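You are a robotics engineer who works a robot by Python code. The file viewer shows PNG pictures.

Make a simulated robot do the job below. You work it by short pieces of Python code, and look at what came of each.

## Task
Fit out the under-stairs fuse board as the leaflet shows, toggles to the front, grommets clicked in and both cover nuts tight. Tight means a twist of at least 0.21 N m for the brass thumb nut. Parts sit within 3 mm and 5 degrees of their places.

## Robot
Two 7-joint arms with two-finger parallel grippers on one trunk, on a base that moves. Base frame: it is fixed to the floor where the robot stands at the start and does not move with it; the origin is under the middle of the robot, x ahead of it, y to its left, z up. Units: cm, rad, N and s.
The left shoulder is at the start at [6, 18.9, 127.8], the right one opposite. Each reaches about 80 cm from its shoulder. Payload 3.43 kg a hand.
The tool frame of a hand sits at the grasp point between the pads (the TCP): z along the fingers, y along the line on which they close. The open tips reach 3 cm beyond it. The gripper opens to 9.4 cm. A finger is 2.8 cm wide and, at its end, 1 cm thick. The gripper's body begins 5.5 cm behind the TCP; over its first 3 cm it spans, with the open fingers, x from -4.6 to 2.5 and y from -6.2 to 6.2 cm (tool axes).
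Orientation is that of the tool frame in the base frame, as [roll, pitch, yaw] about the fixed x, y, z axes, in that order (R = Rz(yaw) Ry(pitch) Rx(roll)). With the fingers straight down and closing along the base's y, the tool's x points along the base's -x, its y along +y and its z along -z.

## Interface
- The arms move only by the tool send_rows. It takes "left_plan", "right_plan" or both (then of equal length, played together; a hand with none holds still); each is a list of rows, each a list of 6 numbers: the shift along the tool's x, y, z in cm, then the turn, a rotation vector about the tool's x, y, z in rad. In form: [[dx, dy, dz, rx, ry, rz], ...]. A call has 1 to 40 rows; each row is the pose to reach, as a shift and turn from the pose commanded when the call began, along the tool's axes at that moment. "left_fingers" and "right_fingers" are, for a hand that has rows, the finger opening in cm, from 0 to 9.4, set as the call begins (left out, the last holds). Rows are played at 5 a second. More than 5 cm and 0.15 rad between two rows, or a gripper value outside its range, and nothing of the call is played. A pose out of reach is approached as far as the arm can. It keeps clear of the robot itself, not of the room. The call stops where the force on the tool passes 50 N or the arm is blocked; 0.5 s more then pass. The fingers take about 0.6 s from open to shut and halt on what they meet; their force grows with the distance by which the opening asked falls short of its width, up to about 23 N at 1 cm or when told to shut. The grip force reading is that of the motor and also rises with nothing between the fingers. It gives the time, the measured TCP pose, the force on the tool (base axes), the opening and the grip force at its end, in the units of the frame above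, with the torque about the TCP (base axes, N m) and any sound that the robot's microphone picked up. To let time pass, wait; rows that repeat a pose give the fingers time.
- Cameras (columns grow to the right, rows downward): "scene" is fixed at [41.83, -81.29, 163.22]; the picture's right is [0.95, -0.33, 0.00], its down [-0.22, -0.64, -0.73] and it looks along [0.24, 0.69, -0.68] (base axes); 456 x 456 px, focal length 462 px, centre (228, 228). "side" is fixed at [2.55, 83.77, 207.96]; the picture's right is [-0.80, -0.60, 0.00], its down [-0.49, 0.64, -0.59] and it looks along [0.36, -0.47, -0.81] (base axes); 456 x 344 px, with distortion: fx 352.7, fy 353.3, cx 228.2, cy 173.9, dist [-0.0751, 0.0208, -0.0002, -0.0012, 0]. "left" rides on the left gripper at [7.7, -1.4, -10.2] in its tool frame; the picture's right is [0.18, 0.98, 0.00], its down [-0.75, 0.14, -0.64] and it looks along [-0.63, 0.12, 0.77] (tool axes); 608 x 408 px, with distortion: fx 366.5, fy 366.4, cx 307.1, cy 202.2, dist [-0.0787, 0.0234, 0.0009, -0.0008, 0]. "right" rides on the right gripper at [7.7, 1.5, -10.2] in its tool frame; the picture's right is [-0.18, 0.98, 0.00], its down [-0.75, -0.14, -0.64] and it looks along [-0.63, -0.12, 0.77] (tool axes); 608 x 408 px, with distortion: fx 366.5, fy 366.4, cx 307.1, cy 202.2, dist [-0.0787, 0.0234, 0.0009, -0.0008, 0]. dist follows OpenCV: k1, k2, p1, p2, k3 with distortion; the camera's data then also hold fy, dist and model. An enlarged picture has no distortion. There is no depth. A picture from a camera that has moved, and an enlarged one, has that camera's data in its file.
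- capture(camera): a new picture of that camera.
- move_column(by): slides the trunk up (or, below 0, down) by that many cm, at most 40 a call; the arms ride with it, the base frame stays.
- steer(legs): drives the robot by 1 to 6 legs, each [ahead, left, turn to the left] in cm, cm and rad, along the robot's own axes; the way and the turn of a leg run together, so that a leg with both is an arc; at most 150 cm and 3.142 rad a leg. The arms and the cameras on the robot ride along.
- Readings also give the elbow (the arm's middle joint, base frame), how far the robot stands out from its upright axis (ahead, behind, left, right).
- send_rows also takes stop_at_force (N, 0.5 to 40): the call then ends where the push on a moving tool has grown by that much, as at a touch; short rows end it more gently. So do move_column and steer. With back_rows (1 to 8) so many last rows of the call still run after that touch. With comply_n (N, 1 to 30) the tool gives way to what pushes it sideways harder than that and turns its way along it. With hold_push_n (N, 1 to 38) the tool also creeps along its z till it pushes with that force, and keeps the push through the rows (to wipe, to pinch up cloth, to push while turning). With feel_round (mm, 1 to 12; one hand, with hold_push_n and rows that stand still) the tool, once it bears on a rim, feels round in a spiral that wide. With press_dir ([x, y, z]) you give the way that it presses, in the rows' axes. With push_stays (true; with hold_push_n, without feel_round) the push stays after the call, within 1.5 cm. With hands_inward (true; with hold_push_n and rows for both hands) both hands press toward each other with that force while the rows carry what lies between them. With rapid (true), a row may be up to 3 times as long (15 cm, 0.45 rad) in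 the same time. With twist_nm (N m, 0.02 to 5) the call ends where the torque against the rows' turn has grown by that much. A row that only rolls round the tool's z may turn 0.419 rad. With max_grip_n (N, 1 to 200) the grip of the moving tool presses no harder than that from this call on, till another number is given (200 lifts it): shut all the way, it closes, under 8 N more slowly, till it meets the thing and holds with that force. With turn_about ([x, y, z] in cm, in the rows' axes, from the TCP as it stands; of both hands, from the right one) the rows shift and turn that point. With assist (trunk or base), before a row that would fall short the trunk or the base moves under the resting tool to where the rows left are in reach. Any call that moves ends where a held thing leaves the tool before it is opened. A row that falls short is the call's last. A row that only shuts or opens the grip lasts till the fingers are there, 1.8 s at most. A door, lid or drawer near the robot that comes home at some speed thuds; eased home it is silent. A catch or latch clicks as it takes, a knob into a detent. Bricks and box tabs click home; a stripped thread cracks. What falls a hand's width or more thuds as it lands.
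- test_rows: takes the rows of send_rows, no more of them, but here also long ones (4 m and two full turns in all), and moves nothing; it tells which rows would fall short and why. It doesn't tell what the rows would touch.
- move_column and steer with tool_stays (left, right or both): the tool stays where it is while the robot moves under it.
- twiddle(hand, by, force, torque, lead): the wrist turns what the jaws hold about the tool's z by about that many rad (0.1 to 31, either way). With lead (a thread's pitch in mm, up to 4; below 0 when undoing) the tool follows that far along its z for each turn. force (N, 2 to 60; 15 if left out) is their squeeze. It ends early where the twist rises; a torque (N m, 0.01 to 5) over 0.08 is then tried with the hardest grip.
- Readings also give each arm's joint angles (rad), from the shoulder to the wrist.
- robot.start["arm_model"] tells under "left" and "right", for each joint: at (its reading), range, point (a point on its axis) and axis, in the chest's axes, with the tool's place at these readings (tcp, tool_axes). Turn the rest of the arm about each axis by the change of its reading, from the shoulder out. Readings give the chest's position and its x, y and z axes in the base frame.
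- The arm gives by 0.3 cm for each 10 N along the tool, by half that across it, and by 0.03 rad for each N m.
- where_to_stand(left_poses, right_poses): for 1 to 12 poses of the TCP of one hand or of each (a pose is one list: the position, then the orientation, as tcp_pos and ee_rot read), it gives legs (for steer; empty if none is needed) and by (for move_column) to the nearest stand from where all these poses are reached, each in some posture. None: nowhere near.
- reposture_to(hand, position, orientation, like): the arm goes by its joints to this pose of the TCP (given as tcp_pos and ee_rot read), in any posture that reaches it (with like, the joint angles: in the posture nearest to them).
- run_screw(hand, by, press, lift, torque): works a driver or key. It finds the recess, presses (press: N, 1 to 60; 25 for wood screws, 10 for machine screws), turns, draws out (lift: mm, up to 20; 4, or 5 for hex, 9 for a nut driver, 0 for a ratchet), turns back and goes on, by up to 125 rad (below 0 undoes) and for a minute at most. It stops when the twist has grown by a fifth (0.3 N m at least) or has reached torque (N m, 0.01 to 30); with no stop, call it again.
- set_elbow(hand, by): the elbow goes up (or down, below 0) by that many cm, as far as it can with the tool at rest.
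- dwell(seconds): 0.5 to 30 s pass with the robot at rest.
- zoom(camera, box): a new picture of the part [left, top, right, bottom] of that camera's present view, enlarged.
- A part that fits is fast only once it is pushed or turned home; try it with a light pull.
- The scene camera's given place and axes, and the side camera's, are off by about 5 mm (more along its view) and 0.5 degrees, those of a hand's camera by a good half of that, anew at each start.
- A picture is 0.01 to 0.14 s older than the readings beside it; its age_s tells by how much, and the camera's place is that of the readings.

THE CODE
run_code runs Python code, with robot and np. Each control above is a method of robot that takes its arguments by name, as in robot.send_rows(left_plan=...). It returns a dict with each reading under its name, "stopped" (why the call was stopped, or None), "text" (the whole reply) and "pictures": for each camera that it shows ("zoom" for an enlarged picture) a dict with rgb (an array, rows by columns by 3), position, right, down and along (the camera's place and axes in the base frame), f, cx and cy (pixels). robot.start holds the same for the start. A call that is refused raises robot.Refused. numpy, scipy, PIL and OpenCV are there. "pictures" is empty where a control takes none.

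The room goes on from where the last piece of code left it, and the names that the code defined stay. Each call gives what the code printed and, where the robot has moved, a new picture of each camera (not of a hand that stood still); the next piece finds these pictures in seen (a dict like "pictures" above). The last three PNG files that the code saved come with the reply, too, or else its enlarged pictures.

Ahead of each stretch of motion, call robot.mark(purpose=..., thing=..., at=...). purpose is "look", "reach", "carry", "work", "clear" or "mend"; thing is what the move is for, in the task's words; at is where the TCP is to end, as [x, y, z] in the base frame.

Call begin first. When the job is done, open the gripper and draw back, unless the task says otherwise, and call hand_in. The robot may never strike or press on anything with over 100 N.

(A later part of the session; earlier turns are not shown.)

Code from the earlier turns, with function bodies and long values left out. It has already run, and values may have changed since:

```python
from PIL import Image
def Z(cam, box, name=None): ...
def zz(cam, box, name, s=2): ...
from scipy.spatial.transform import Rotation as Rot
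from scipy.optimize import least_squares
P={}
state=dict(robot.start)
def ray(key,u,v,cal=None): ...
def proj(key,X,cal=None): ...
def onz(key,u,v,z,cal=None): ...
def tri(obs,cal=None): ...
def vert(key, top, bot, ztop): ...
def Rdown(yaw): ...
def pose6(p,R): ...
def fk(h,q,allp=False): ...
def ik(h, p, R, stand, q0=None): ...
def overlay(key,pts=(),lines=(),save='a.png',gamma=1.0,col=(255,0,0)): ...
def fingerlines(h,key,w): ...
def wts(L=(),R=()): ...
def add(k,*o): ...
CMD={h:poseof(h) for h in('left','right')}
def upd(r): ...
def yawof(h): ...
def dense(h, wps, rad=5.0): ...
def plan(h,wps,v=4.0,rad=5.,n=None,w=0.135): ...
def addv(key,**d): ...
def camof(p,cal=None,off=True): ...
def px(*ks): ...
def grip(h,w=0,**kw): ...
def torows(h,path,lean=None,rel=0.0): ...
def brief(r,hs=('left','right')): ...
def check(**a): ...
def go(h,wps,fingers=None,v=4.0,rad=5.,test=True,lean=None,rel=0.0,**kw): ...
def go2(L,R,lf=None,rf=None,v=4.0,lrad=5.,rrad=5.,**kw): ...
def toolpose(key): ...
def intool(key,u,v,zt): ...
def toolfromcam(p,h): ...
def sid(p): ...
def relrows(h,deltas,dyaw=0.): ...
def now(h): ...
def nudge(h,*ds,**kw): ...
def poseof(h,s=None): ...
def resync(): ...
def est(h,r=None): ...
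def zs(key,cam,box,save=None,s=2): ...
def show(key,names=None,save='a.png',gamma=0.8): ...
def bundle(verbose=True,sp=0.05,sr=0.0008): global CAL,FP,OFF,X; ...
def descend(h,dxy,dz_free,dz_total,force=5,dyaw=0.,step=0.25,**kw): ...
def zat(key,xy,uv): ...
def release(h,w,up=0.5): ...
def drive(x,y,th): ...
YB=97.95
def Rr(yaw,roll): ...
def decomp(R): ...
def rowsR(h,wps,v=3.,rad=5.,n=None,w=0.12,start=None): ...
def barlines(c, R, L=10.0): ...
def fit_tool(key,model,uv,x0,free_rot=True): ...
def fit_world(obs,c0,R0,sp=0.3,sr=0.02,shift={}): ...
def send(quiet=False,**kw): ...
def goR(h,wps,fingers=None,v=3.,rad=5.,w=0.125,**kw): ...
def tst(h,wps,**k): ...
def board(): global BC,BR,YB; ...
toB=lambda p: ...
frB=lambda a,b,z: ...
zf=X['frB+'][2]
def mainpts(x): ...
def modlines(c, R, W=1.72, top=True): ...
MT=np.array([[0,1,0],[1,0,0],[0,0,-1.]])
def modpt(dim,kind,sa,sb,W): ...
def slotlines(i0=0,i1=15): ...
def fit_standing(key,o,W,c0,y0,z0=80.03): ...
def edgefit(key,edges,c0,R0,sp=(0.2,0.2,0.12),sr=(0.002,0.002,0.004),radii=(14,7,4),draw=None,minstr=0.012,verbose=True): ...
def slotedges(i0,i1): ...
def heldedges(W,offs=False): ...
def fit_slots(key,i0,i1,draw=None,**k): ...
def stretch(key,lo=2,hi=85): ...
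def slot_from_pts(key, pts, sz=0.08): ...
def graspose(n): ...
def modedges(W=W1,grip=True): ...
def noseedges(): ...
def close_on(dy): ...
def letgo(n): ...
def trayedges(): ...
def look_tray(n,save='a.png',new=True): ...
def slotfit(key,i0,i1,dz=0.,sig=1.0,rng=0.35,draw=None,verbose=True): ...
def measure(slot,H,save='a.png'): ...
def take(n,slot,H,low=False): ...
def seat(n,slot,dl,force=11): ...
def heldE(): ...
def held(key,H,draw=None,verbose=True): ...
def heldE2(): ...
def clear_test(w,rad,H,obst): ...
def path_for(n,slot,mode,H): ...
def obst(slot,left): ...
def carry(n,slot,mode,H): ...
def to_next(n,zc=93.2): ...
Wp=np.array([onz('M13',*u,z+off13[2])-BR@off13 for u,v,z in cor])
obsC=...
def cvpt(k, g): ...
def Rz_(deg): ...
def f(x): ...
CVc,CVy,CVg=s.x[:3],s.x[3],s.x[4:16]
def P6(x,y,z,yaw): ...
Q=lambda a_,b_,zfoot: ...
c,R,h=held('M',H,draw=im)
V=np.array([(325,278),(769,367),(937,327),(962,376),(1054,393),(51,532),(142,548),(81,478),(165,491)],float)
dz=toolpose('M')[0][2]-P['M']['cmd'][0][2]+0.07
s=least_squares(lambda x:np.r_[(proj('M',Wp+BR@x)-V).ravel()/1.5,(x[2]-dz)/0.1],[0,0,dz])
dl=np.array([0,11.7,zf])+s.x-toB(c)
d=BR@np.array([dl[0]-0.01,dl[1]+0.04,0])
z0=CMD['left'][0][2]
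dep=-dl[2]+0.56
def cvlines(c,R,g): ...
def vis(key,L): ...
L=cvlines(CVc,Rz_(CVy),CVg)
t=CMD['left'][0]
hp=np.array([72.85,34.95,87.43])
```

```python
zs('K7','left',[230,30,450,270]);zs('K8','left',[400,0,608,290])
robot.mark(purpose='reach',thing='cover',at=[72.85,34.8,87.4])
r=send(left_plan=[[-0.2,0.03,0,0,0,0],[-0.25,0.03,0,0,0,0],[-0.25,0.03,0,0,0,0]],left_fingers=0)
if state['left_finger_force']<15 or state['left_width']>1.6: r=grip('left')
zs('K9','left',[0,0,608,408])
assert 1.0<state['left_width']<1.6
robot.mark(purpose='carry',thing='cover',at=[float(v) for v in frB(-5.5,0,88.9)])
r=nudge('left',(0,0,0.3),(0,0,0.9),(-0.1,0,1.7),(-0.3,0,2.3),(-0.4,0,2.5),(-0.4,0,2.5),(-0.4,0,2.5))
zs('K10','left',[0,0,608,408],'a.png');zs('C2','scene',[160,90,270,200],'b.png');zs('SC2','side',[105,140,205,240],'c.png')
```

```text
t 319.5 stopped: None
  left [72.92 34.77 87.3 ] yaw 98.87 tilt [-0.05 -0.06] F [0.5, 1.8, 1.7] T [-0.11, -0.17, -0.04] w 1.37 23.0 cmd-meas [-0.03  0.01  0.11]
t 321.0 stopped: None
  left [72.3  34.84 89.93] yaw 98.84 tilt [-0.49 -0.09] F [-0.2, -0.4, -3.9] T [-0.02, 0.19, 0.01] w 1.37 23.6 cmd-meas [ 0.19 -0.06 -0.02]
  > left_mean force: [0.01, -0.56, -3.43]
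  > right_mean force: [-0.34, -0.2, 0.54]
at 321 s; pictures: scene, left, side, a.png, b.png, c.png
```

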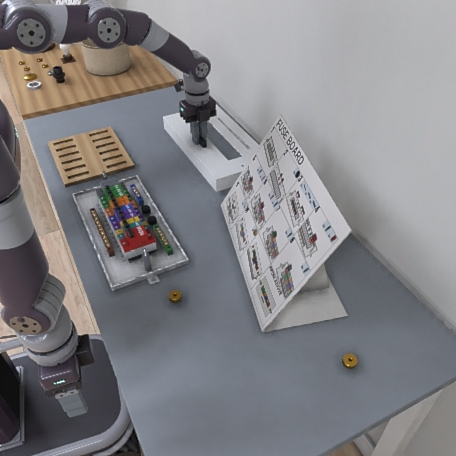

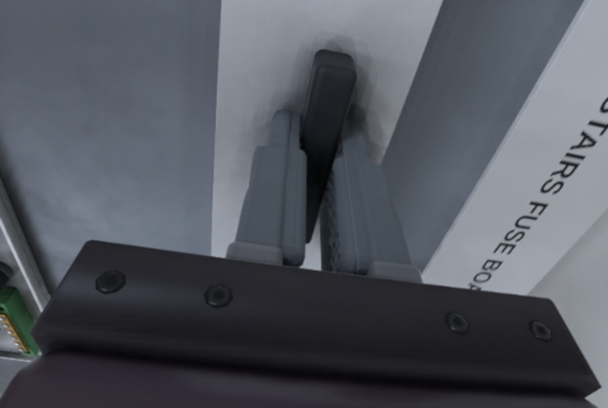

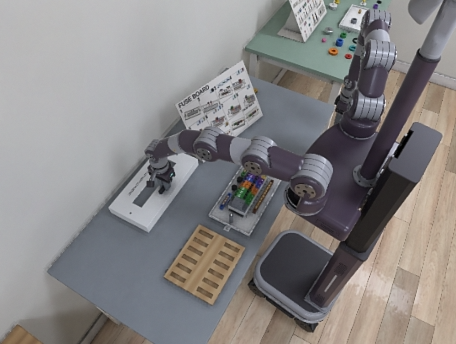

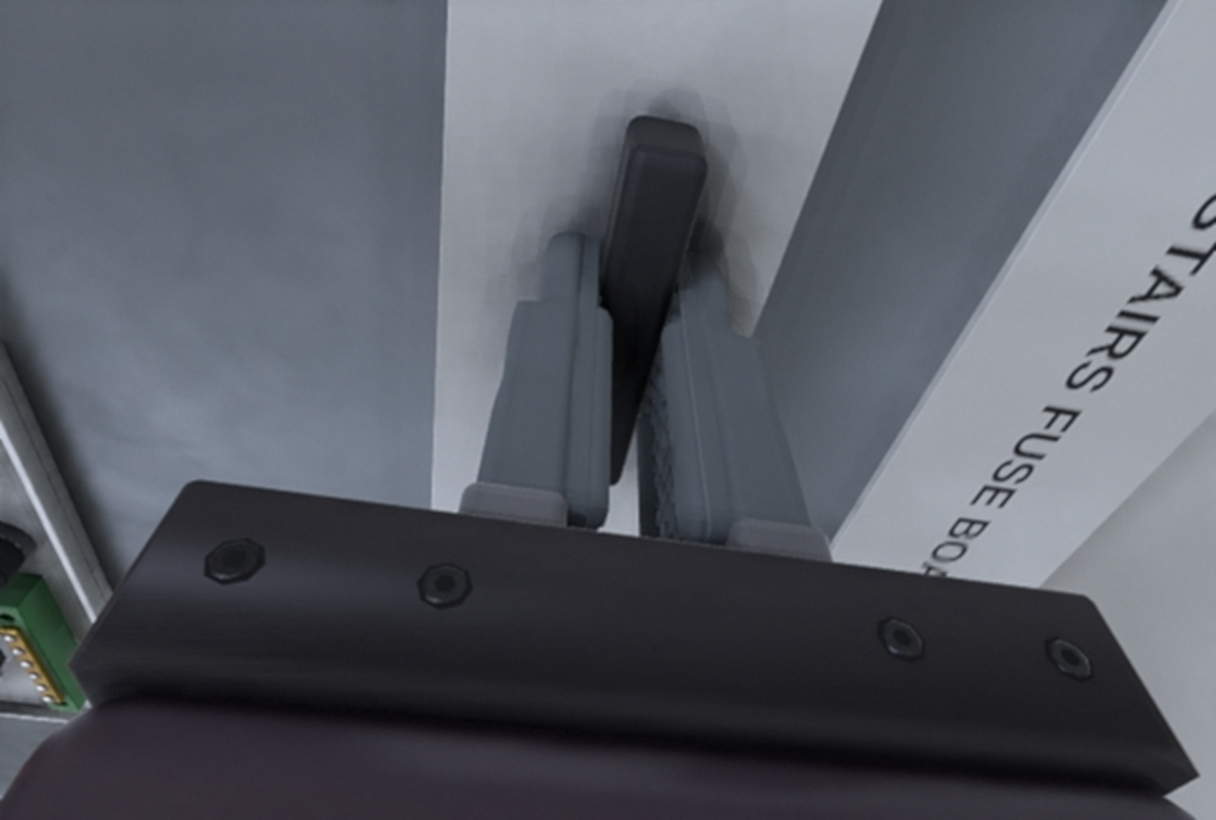

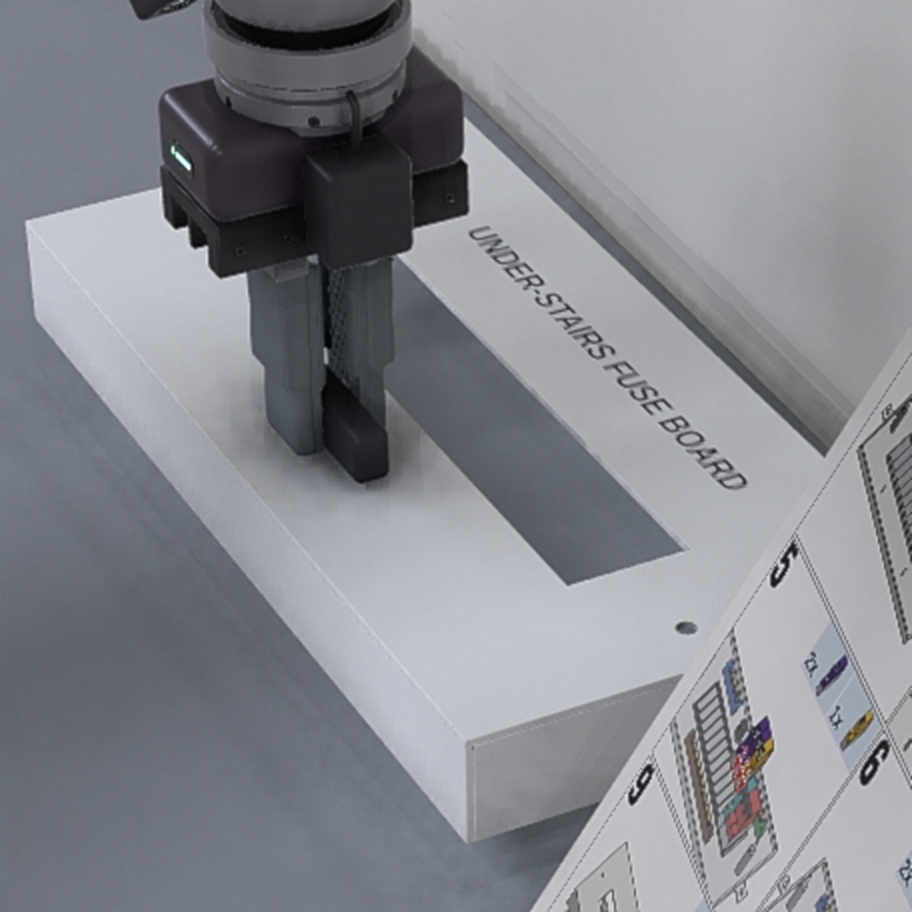

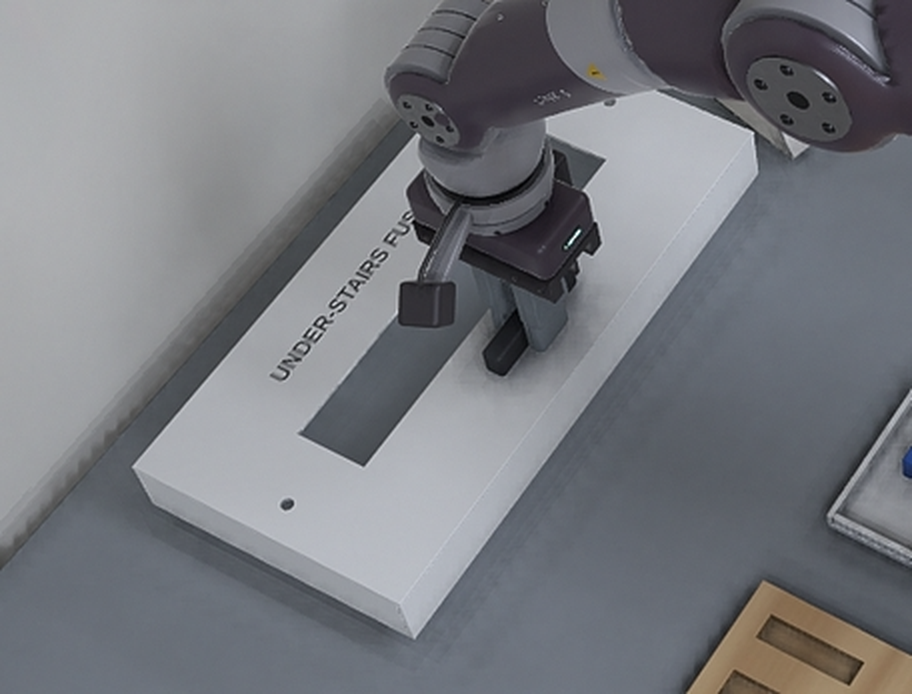

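```python
g=CVg.copy();g[0]=9.5;g[1]=19.0;g[4]=0;g[5]=-5.5;g[6]=0.7;g[7]=4.0;g[8]=2.0;g[9]=0;g[11]=16.8;CG=g
def cvfit(obs,c0,R0,offs={}):
    def f(x):
        c=c0+x[:3];R=Rot.from_rotvec(x[3:]).as_matrix()@R0
        return np.concatenate([(proj(key,c+R@cvpt(k,CG))-uv-offs.get(key,0))/1.5 for key,o in obs.items() for k,uv in o.items()])
    s=least_squares(f,np.zeros(6),loss='soft_l1');return c0+s.x[:3],Rot.from_rotvec(s.x[3:]).as_matrix()@R0,np.abs(s.fun).max()
o1={k:{n:v for n,v in o.items() if n[0]!='h'} for k,o in obsC.items()}
c1,R1,e=cvfit(o1,CVc,Rz_(CVy));print(c1,np.degrees(Rot.from_matrix(BR.T@R1).as_rotvec()),e)
o2={'C2':{'F+':(26,221),'F-':(468,741),'bF-':(471,843),'bF+':(35,317),'wF-':(569,584),'wB-':(688,549),'H-':(686,627)},
'SC2':{'B+':(132,467),'F+':(400,602),'F-':(754,133),'bF+':(415,639),'bB+':(153,505),'H+':(287,504),'wB+':(298,433),'wF+':(363,465),'wF-':(606,160),'H-':(610,103),'bF-':(758,171)}}
c2,R2,e=cvfit(o2,CVc,Rz_(CVy));print(c2,np.degrees(Rot.from_matrix(BR.T@R2).as_rotvec()),e)
t,Rt=toolpose('K10');print('in tool',Rt.T@(c2-t),np.degrees(Rot.from_matrix((Rt@MT).T@R2).as_rotvec()))
def cvedges(handle=True):
    LA,LB,wa,wb,wa0,ha,hw,hl,hh,hb0,sk,ho=CG
    E=[((-LA,-6,0),(-LA,5,0),(1,0,0),5),((-wa,-0.8,0),(-wa,4.5,0),(-1,0,0),3),((wa,-7,-0.2),(wa,4,-0.2),(1,0,0),5),((LA,-8.5,0),(LA,-4,0),(-1,0,0),2)]
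    if handle: E+=[((ha-0.4,hl,0.05),(ha+0.4,hl,0.05),(0,1,0),1),((ha-hw,2,0.0),(ha-hw,3.6,0.0),(-1,0,0),1),((ha+hw,2.0,hh-0.15),(ha+hw,3.6,hh-0.15),(1,0,0),1)]
    return E
for k in('K6','K9','K10'):
    t,Rt=toolpose(k);im=overlay(k,save=None,gamma=0.7)
    c,R=edgefit(k,cvedges(),t+Rt@np.array([-0.05 if k!='K6' else -0.35,5.5,3.1]),Rt@MT,draw=im,sp=(0.3,0.3,0.3),sr=(0.02,0.02,0.01),radii=(12,6,3))
    print(k,Rt.T@(c-t),np.degrees(Rot.from_matrix((Rt@MT).T@R).as_rotvec()),c,np.degrees(Rot.from_matrix(BR.T@R).as_rotvec()))
Image.fromarray(im).save('a.png')
```

```text
[78.28 35.71 84.3 ] [0.03 0.04 1.  ] 2.4875010533817963
[77.8  35.7  86.75] [0.08 0.55 1.01] 1.6199550573769177
in tool [0.01 5.58 3.22] [0.17 0.1  0.21]
  fit K6 n 12 of 18 med 0.43 out 0 shift [0.01 0.03 0.06] [ 0.63 -0.68  0.12]
K6 [-0.32  5.51  3.04] [ 0.52 -0.77  0.12] [78.25 35.59 84.37] [ 0.37 -0.76  1.08]
  fit K9 n 18 of 18 med 0.42 out 0 shift [-0.03 -0.05  0.06] [ 0.25 -0.55  0.12]
K9 [-0.09  5.46  3.04] [ 0.16 -0.58  0.12] [78.3  35.51 84.32] [ 0.13 -0.55  1.05]
  fit K10 n 18 of 18 med 0.51 out 1 shift [-0.03 -0.05  0.04] [ 0.26 -0.41  0.11]
K10 [-0.09  5.46  3.06] [ 0.2  -0.44  0.11] [77.69 35.59 86.9 ] [0.11 0.01 0.92]
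at 321 s; pictures: a.png
```

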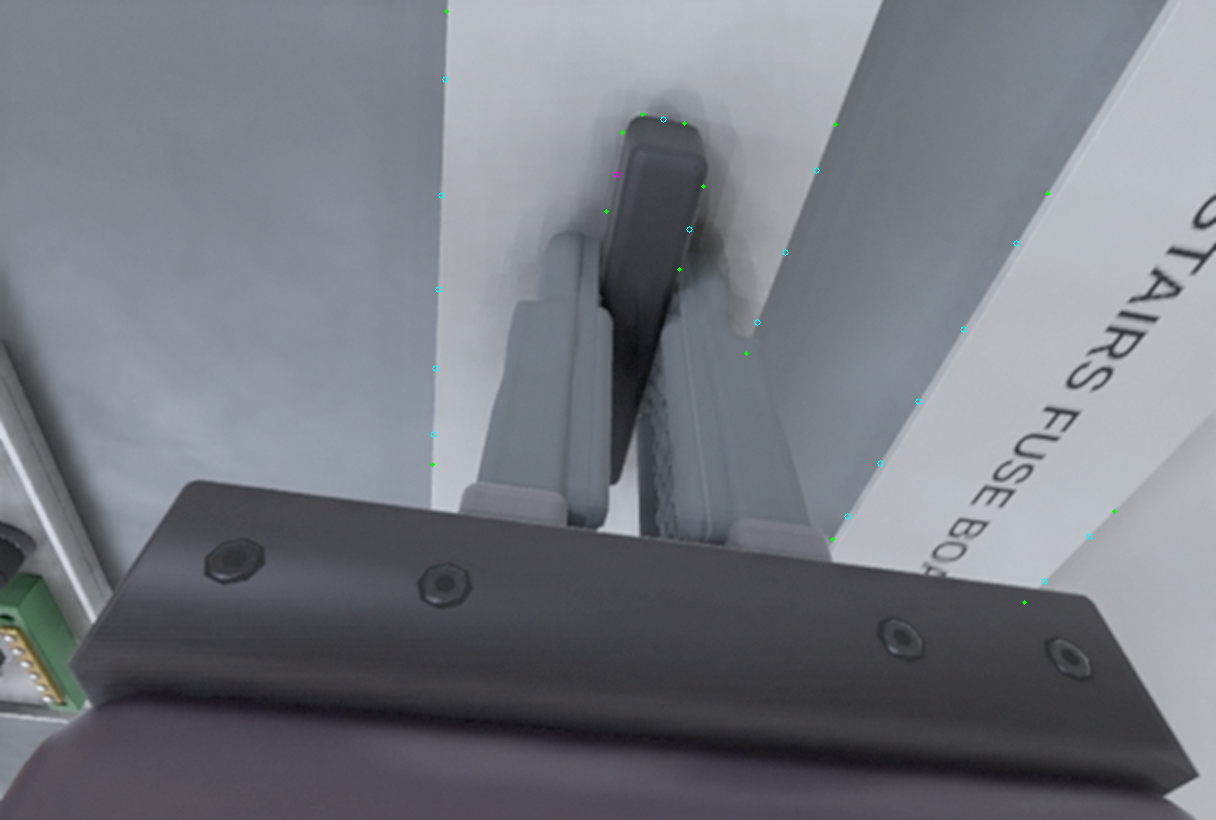

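```python
HC=np.array([-0.05,5.48,3.13])
QC=lambda a,b,zs_,yaw=97.86:tuple(frB(a-HC[1],b-HC[0],zs_+4.23+HC[2]))+(yaw,)
w=[QC(24,18.0,85.5,98.6),QC(14.5,14.5,89.8,98.2),QC(0,0,89.8),QC(0,0,84.6)];rad=[4,4,1.3]
rows,path=rowsR('left',[tuple(x)+(0,) for x in w],v=0.4,rad=rad)
F=np.array([toB(p[:3])+[HC[1],HC[0],-HC[2]-4.23] for p in path])
# leaflet's near side edge and face, as points in the board frame
A0,A1,B0,B1=[toB(np.array(q)) for q in[(71.7,11.8,80),(86.3,10.1,106.5),(67,-29.5,80),(81.4,-31.5,106.5)]]
LP=np.array([(A0*(1-u)+A1*u)*(1-v)+(B0*(1-u)+B1*u)*v for u in np.linspace(0,1,30) for v in np.linspace(0,1,30)])
def boxd(Fi,pts): return np.linalg.norm(np.maximum(np.abs(pts-(Fi+[0,0,2.1]))-[9.5,19,2.1],0),axis=1).min()
print('leaflet',min(boxd(f_,LP) for f_ in F))
TP=np.array([(a,b,z) for a,z in((3.9,85.3),(2.3,87.5),(-1.4,88.35)) for b in np.linspace(-12.6,12.6,15)]+[(0,16.8,87.4),(0,-16.8,87.4)])
print('modules',min(boxd(f_,TP) for f_ in F if np.hypot(f_[0],f_[1])>0.5))
robot.mark(purpose='carry',thing='cover',at=[float(v) for v in QC(0,0,81.45)[:3]])
r=goR('left',w,v=2.0,rad=rad)
zs('V1','left',[0,0,608,408],'a.png');zs('V2','scene',[65,150,205,290],'b.png');zs('V3','side',[200,140,295,235],'c.png')
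```

```text
leaflet 2.318525053818233
modules 1.345886129003611
t 326.9 stopped: None
  left [40.1  11.14 92.05] yaw 98.15 tilt [-0.2   0.15] F [0.8, -0.7, -3.2] T [-0.05, 0.18, -0.01] w 1.37 23.2 cmd-meas [-0.06  0.08 -0.09]
at 327 s; pictures: scene, left, side, a.png, b.png, c.png
```

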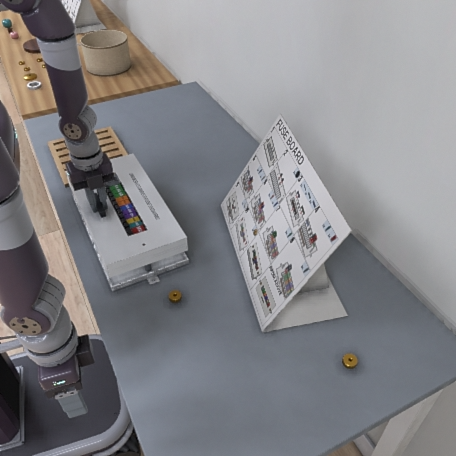

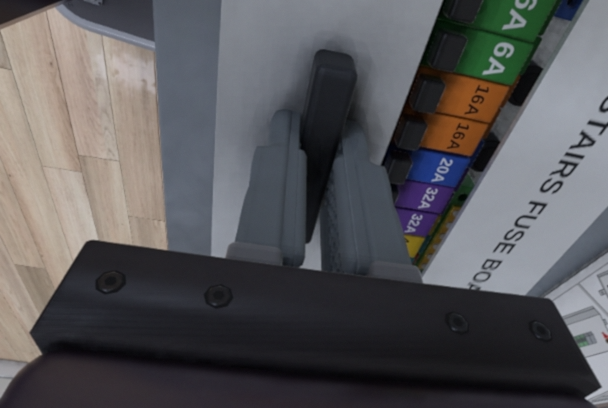

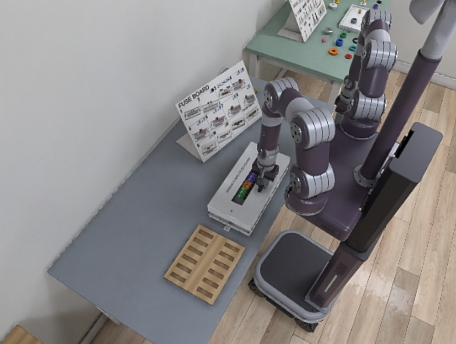

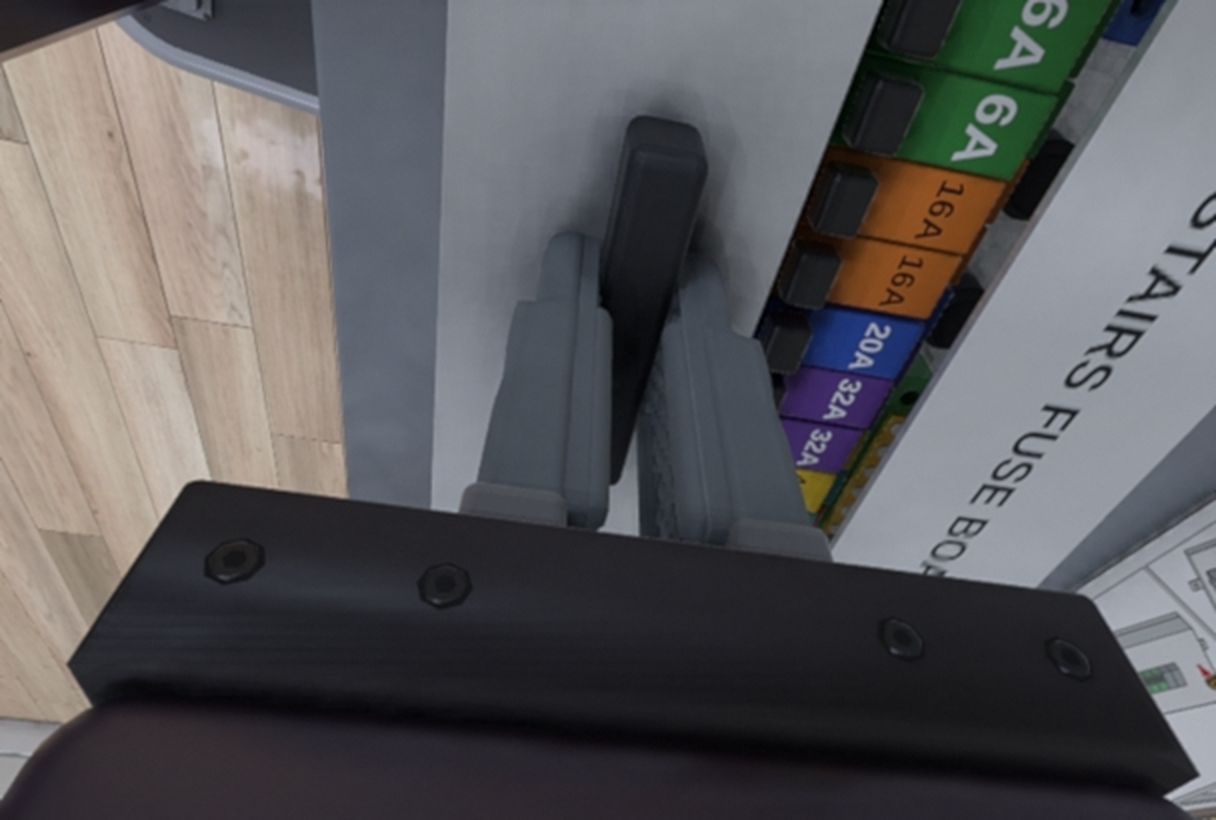

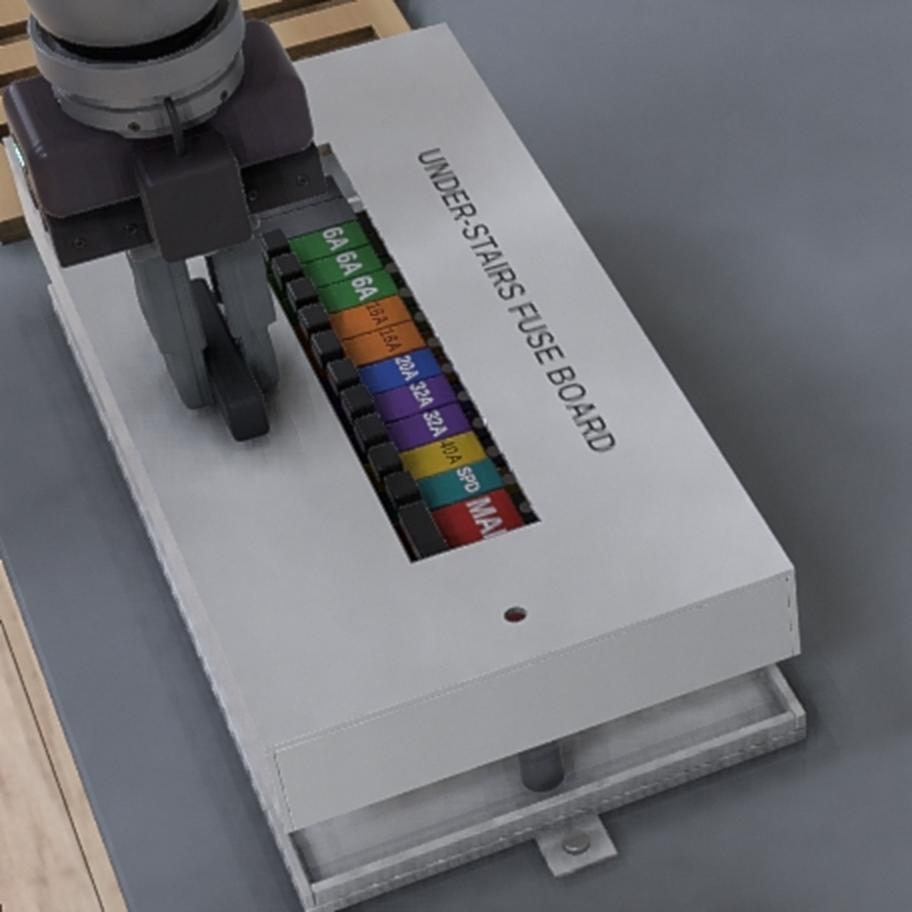

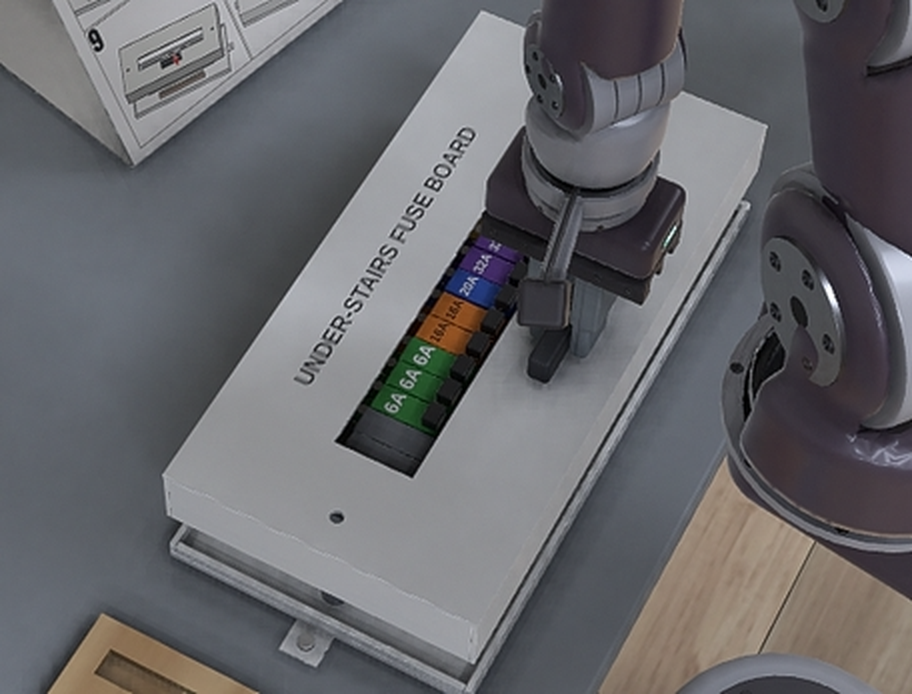

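```python
zs('V4','scene',[100,220,195,295],'a.png');zs('V5','side',[203,185,268,240],'b.png');zs('V6','left',[370,0,608,270])
im=overlay('V6',lines=[[frB(-2.23,-12.6+1.8*i,87.46),frB(2.23,-12.6+1.8*i,87.46)] for i in range(2,13)]+[[frB(2.23,-9,87.46),frB(2.23,9,87.46)]],save='c.png',gamma=0.6)
for k in('V4','V5'):
    print(k,{n:np.round(proj(k,frB(a,b,81.45))) for n,(a,b) in {'F+':(-9.5,19),'B+':(9.5,19),'F-':(-9.5,-19),'B-':(9.5,-19)}.items()})
print('S',{n:np.round(proj('S',frB(a,b,z))) for n,(a,b,z) in {'F+':(-9.5,19,81.45),'B+':(9.5,19,81.45),'F-':(-9.5,-19,81.45),'B-':(9.5,-19,81.45),'s-':(0,-16.8,87.4),'s+':(0,16.8,87.4)}.items()})
```

```text
V4 {'F+': array([-267., -159.]), 'B+': array([ 356., -338.]), 'F-': array([109., 741.]), 'B-': array([851., 471.])}
V5 {'F+': array([631., 632.]), 'B+': array([112., 373.]), 'F-': array([1116., -216.]), 'B-': array([ 642., -415.])}
S {'F+': array([ 16., 178.]), 'B+': array([510.,  36.]), 'F-': array([314., 891.]), 'B-': array([902., 677.]), 's-': array([568., 599.]), 's+': array([256.,   7.])}
at 327 s; pictures: a.png, b.png, c.png
```

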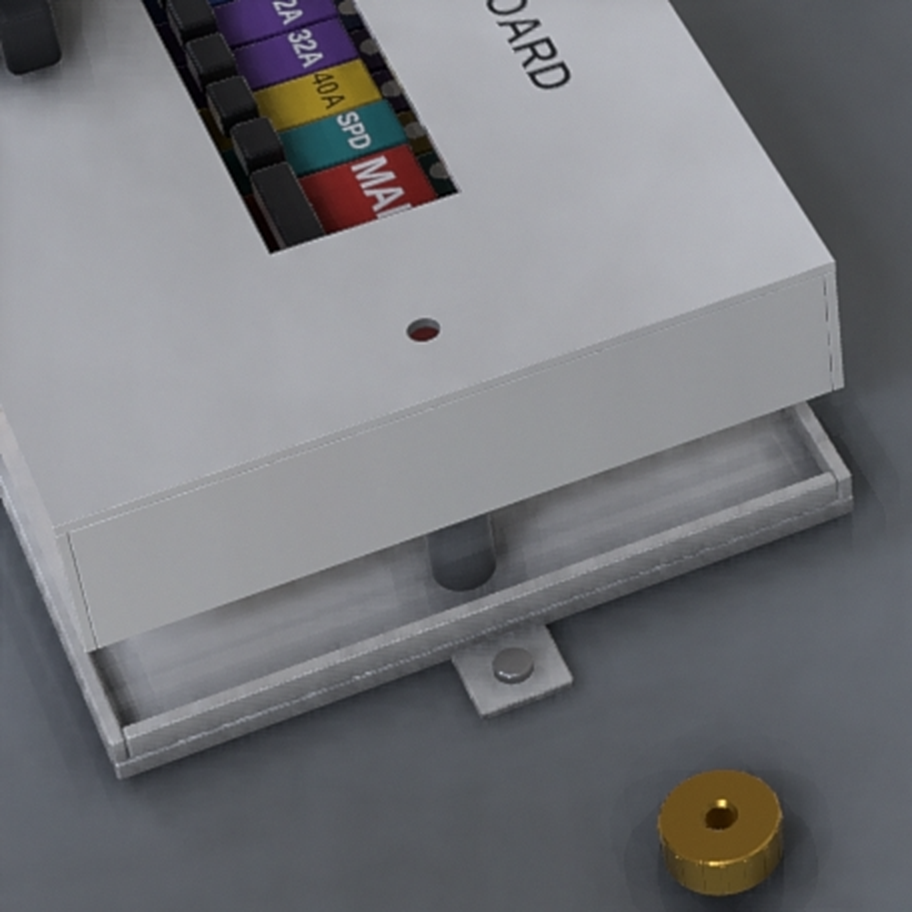

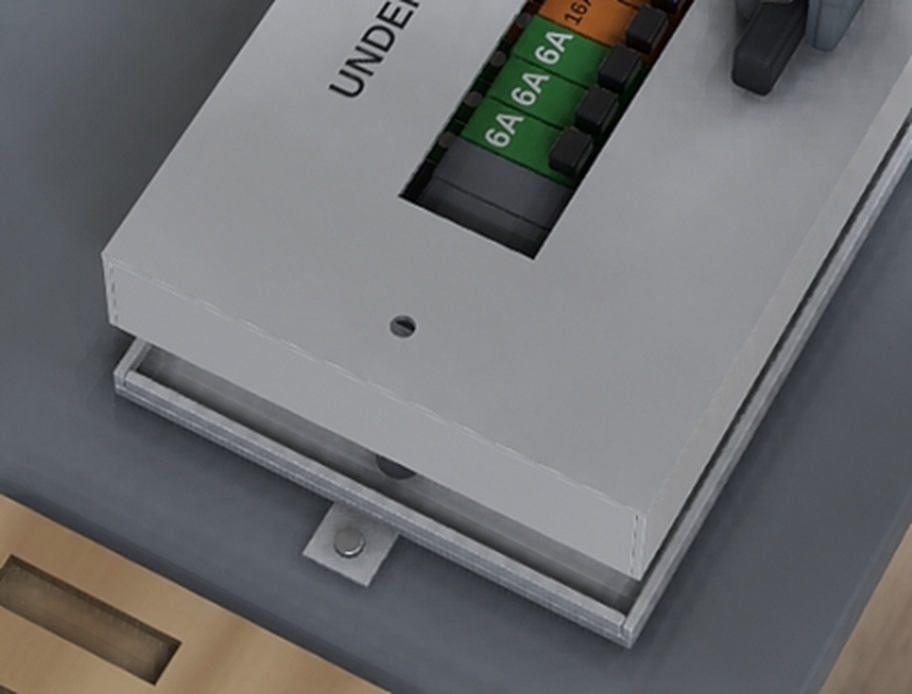

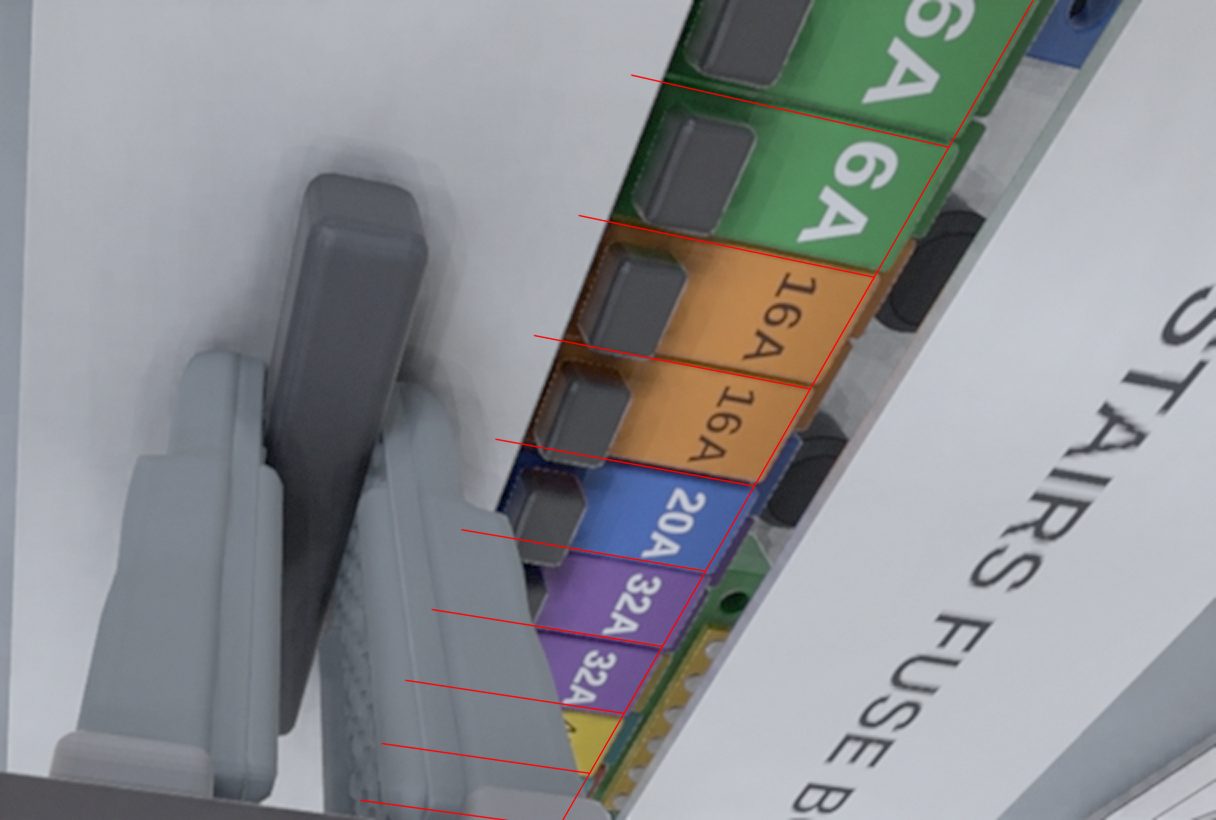

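```python
oc={'V2':{'B+':(445,23),'B-':(794,564),'F-':(272,749),'bB-':(802,655),'bF-':(289,833),'H-':(515,615),'wF-':(411,563),'wB-':(542,520)},
'V4':{'B-':(834,261),'F-':(56,529),'bB-':(845,386),'bF-':(85,653),'H-':(423,330),'wF-':(271,254),'wB-':(461,190)},
'V3':{'B-':(484,10),'F-':(767,125),'F+':(475,620),'B+':(163,473),'bB+':(167,515),'bF+':(474,662),'bF-':(762,163),'H+':(336,517),'wB+':(334,441),'wF+':(414,478)},
'V5':{'B+':(103,253),'F+':(644,508),'bB+':(109,322),'bF+':(641,581),'H+':(402,326),'wB+':(398,196),'wF+':(535,260)}}
ob=[('V4',1,-1,1,(851,472)),('V4',1,-1,0,(853,508)),('V4',-1,-1,1,(113,744)),('V4',-1,-1,0,(119,779)),('V5',1,1,1,(114,371)),('V5',1,1,0,(117,392)),('V5',-1,1,1,(632,629)),('V5',-1,1,0,(630,648)),('V3',-1,-1,1,(751,203)),('S',-1,1,1,(17,180)),('S',1,1,1,(511,40))]
def fb(x):
    c=frB(x[0],x[1],0);R=Rot.from_euler('z',x[2],degrees=True).as_matrix()@BR
    r=[proj(k,c+R@np.array([sa*x[3],sb*x[4],x[5] if tp else x[6]]))-uv for k,sa,sb,tp,uv in ob]
    r+=[proj('S',c+R@np.array([0,sb*16.8,x[7]]))-uv for sb,uv in((-1,(567,600)),(1,(256,8)))]
    return np.concatenate(r)/1.5
sb_=least_squares(fb,[0,0,0,9.5,19,81.45,80.3,87.4],loss='soft_l1');print('board',sb_.x,np.abs(sb_.fun).max())
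c3,R3,e=cvfit(oc,frB(0,0,88.8),BR.copy());print('cover',toB(c3),np.degrees(Rot.from_matrix(BR.T@R3).as_rotvec()),e)
for sb in'+-': print('hole',sb,toB(c3+R3@cvpt('H'+sb,CG)))
zt=toB(c3)[2]
print('H- scene',toB(onz('V4',423,330,(c3+R3@cvpt('H-',CG))[2])),'H+ side',toB(onz('V5',402,326,(c3+R3@cvpt('H+',CG))[2])),'hole dia',np.linalg.norm(onz('V4',406,331,zt)-onz('V4',440,328,zt)))
t,Rt=toolpose('V1');im=overlay('V1',save=None,gamma=0.7)
c,R=edgefit('V1',cvedges(),t+Rt@np.array([-0.09,5.46,3.06]),Rt@MT,draw=im,sp=(0.3,0.3,0.3),sr=(0.02,0.02,0.01),radii=(8,5,3))
print('hand',Rt.T@(c-t),np.degrees(Rot.from_matrix((Rt@MT).T@R).as_rotvec()),toB(c),np.degrees(Rot.from_matrix(BR.T@R).as_rotvec()),toB(t),toB(CMD['left'][0]))
```

```text
board [-0.01 -0.07  0.01  9.48 18.96 81.41 80.1  87.42] 2.1015078757383585
cover [ 0.01 -0.11 88.94] [0.21 0.5  0.12] 5.206488399744406
hole + [-0.02 16.69 89.  ]
hole - [  0.05 -16.91  88.88]
H- scene [  0.02 -16.89  88.88] H+ side [ 0.02 16.69 89.  ] hole dia 0.7885523612677099
  fit V1 n 18 of 18 med 0.19 out 0 shift [ 0.01 -0.01 -0.04] [-0.22  0.09  0.05]
hand [-0.1   5.47  3.1 ] [-0.21  0.12  0.05] [ 0.04 -0.04 88.94] [-0.03  0.26  0.22] [-5.42  0.03 92.05] [-5.48  0.05 91.96]
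at 327 s; pictures: none, as the robot has not moved
```

```python
d=BR@np.array([-0.02,0.07,0])
r=descend('left',d[:2],0.9,2.0,force=2.5,dyaw=-0.14,step=0.22)
print(BR.T@np.array(state['left_contact_force']),BR.T@np.array(state['left_wrist_torque']))
zs('V4','scene',[65,150,205,290],'a.png');zs('V5','side',[203,185,268,240],'b.png');zs('V1','left',[0,0,608,408])
t,Rt=toolpose('V1');c,R=edgefit('V1',cvedges(),t+Rt@np.array([-0.09,5.46,3.06]),Rt@MT,sp=(0.3,0.3,0.3),sr=(0.02,0.02,0.01),radii=(8,5,3));print(Rt.T@(c-t),np.degrees(Rot.from_matrix((Rt@MT).T@R).as_rotvec()),toB(c))
```

```text
t 328.6 stopped: None
  left [40.06 11.15 89.93] yaw 98.12 tilt [-0.06  0.14] F [-0.2, -0.2, -3.1] T [0.0, 0.19, 0.0] w 1.37 22.8 cmd-meas [-0.05  0.13  0.03]
[-0.23 -0.17 -3.1 ] [0.03 0.19 0.  ]
  fit V1 n 13 of 18 med 0.09 out 0 shift [-0.01 -0.02 -0.05] [ 0.25 -0.29 -0.  ]
[-0.11  5.45  3.11] [ 0.2  -0.33 -0.  ] [ 0.04 -0.12 86.84]
at 329 s; pictures: scene, left, side, a.png, b.png
```

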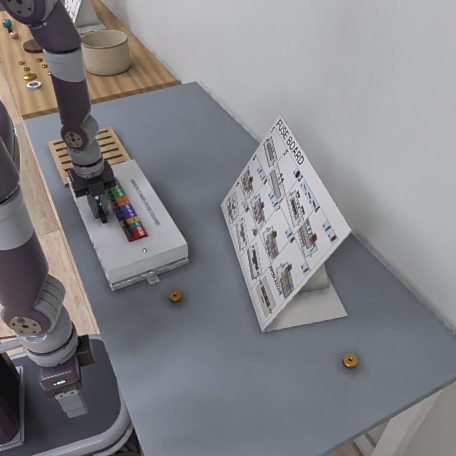

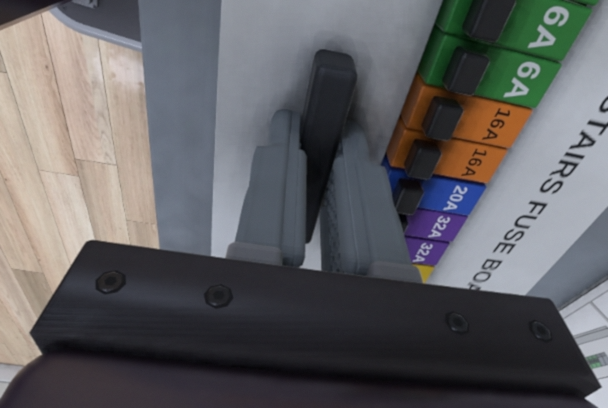

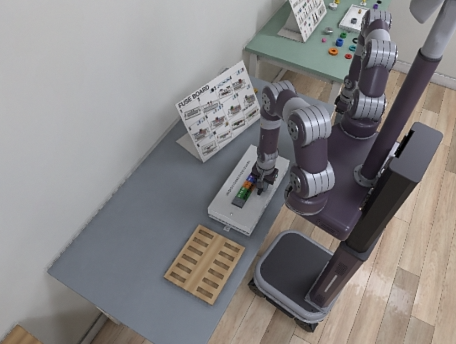

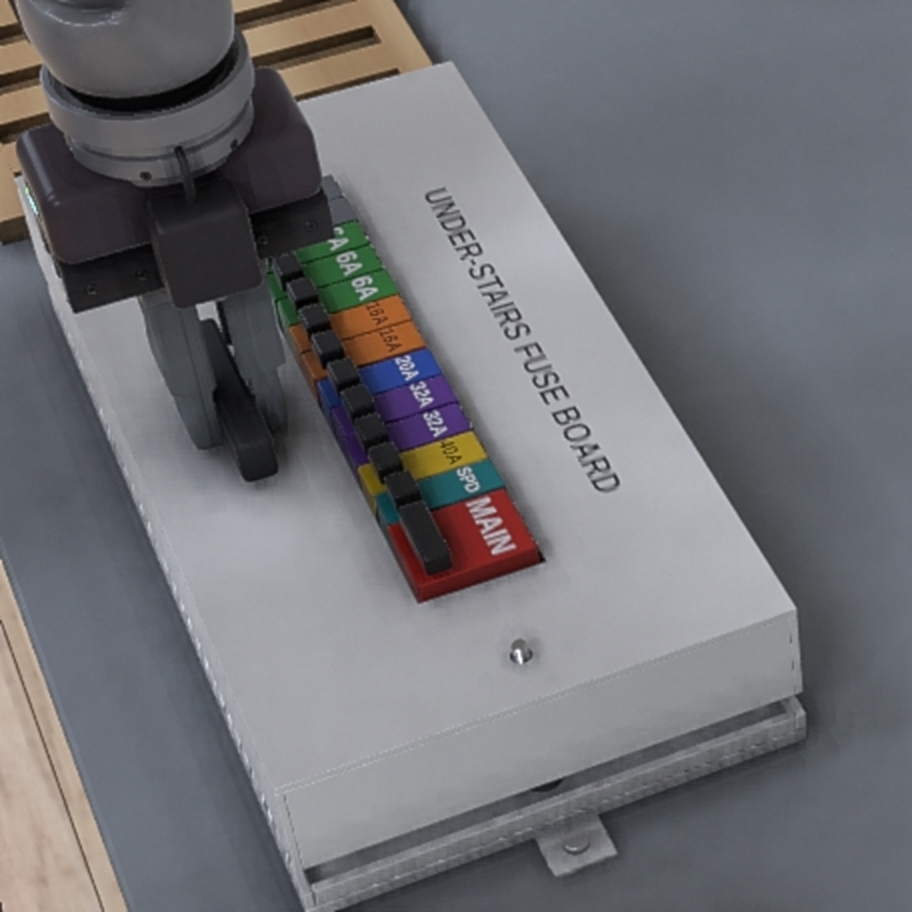

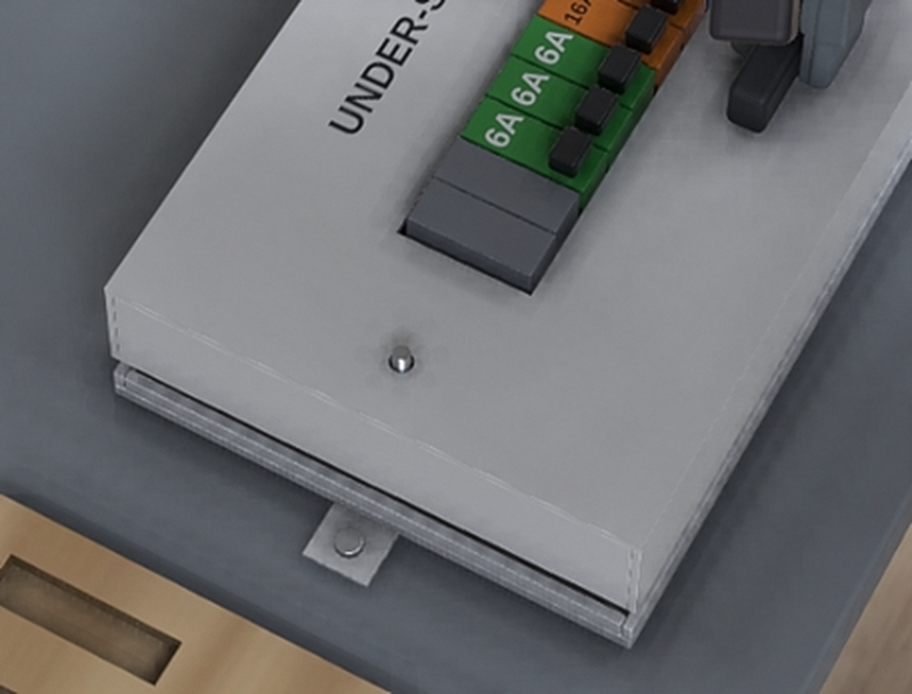

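```python
r=descend('left',(0,0),0.7,1.9,force=9,step=0.2)
print(BR.T@np.array(state['left_contact_force']),BR.T@np.array(state['left_wrist_torque']))
zs('V4','scene',[100,220,195,295],'a.png');zs('V5','side',[203,185,268,240],'b.png');zs('NB','scene',[330,340,370,380],'c.png')
```

```text
t 330.6 stopped: stopped in row 7 (left hand): the force on the tool changed by as much as was asked; the commanded pose now lies on the row's line, as far along as the tool got
  left [40.03 11.24 88.84] yaw 97.98 tilt [0.33 0.12] F [0.0, 0.2, -3.6] T [-0.09, 0.18, 0.02] w 1.37 22.9 cmd-meas [0. 0. 0.]
  > stopped in row 7 (left hand): the force on the tool changed by as much as was asked; the commanded pose now lies on the row's line, as far along as the tool got
[ 0.03  0.2  -3.6 ] [-0.06  0.19  0.02]
at 331 s; pictures: scene, left, side, a.png, b.png, c.png
```

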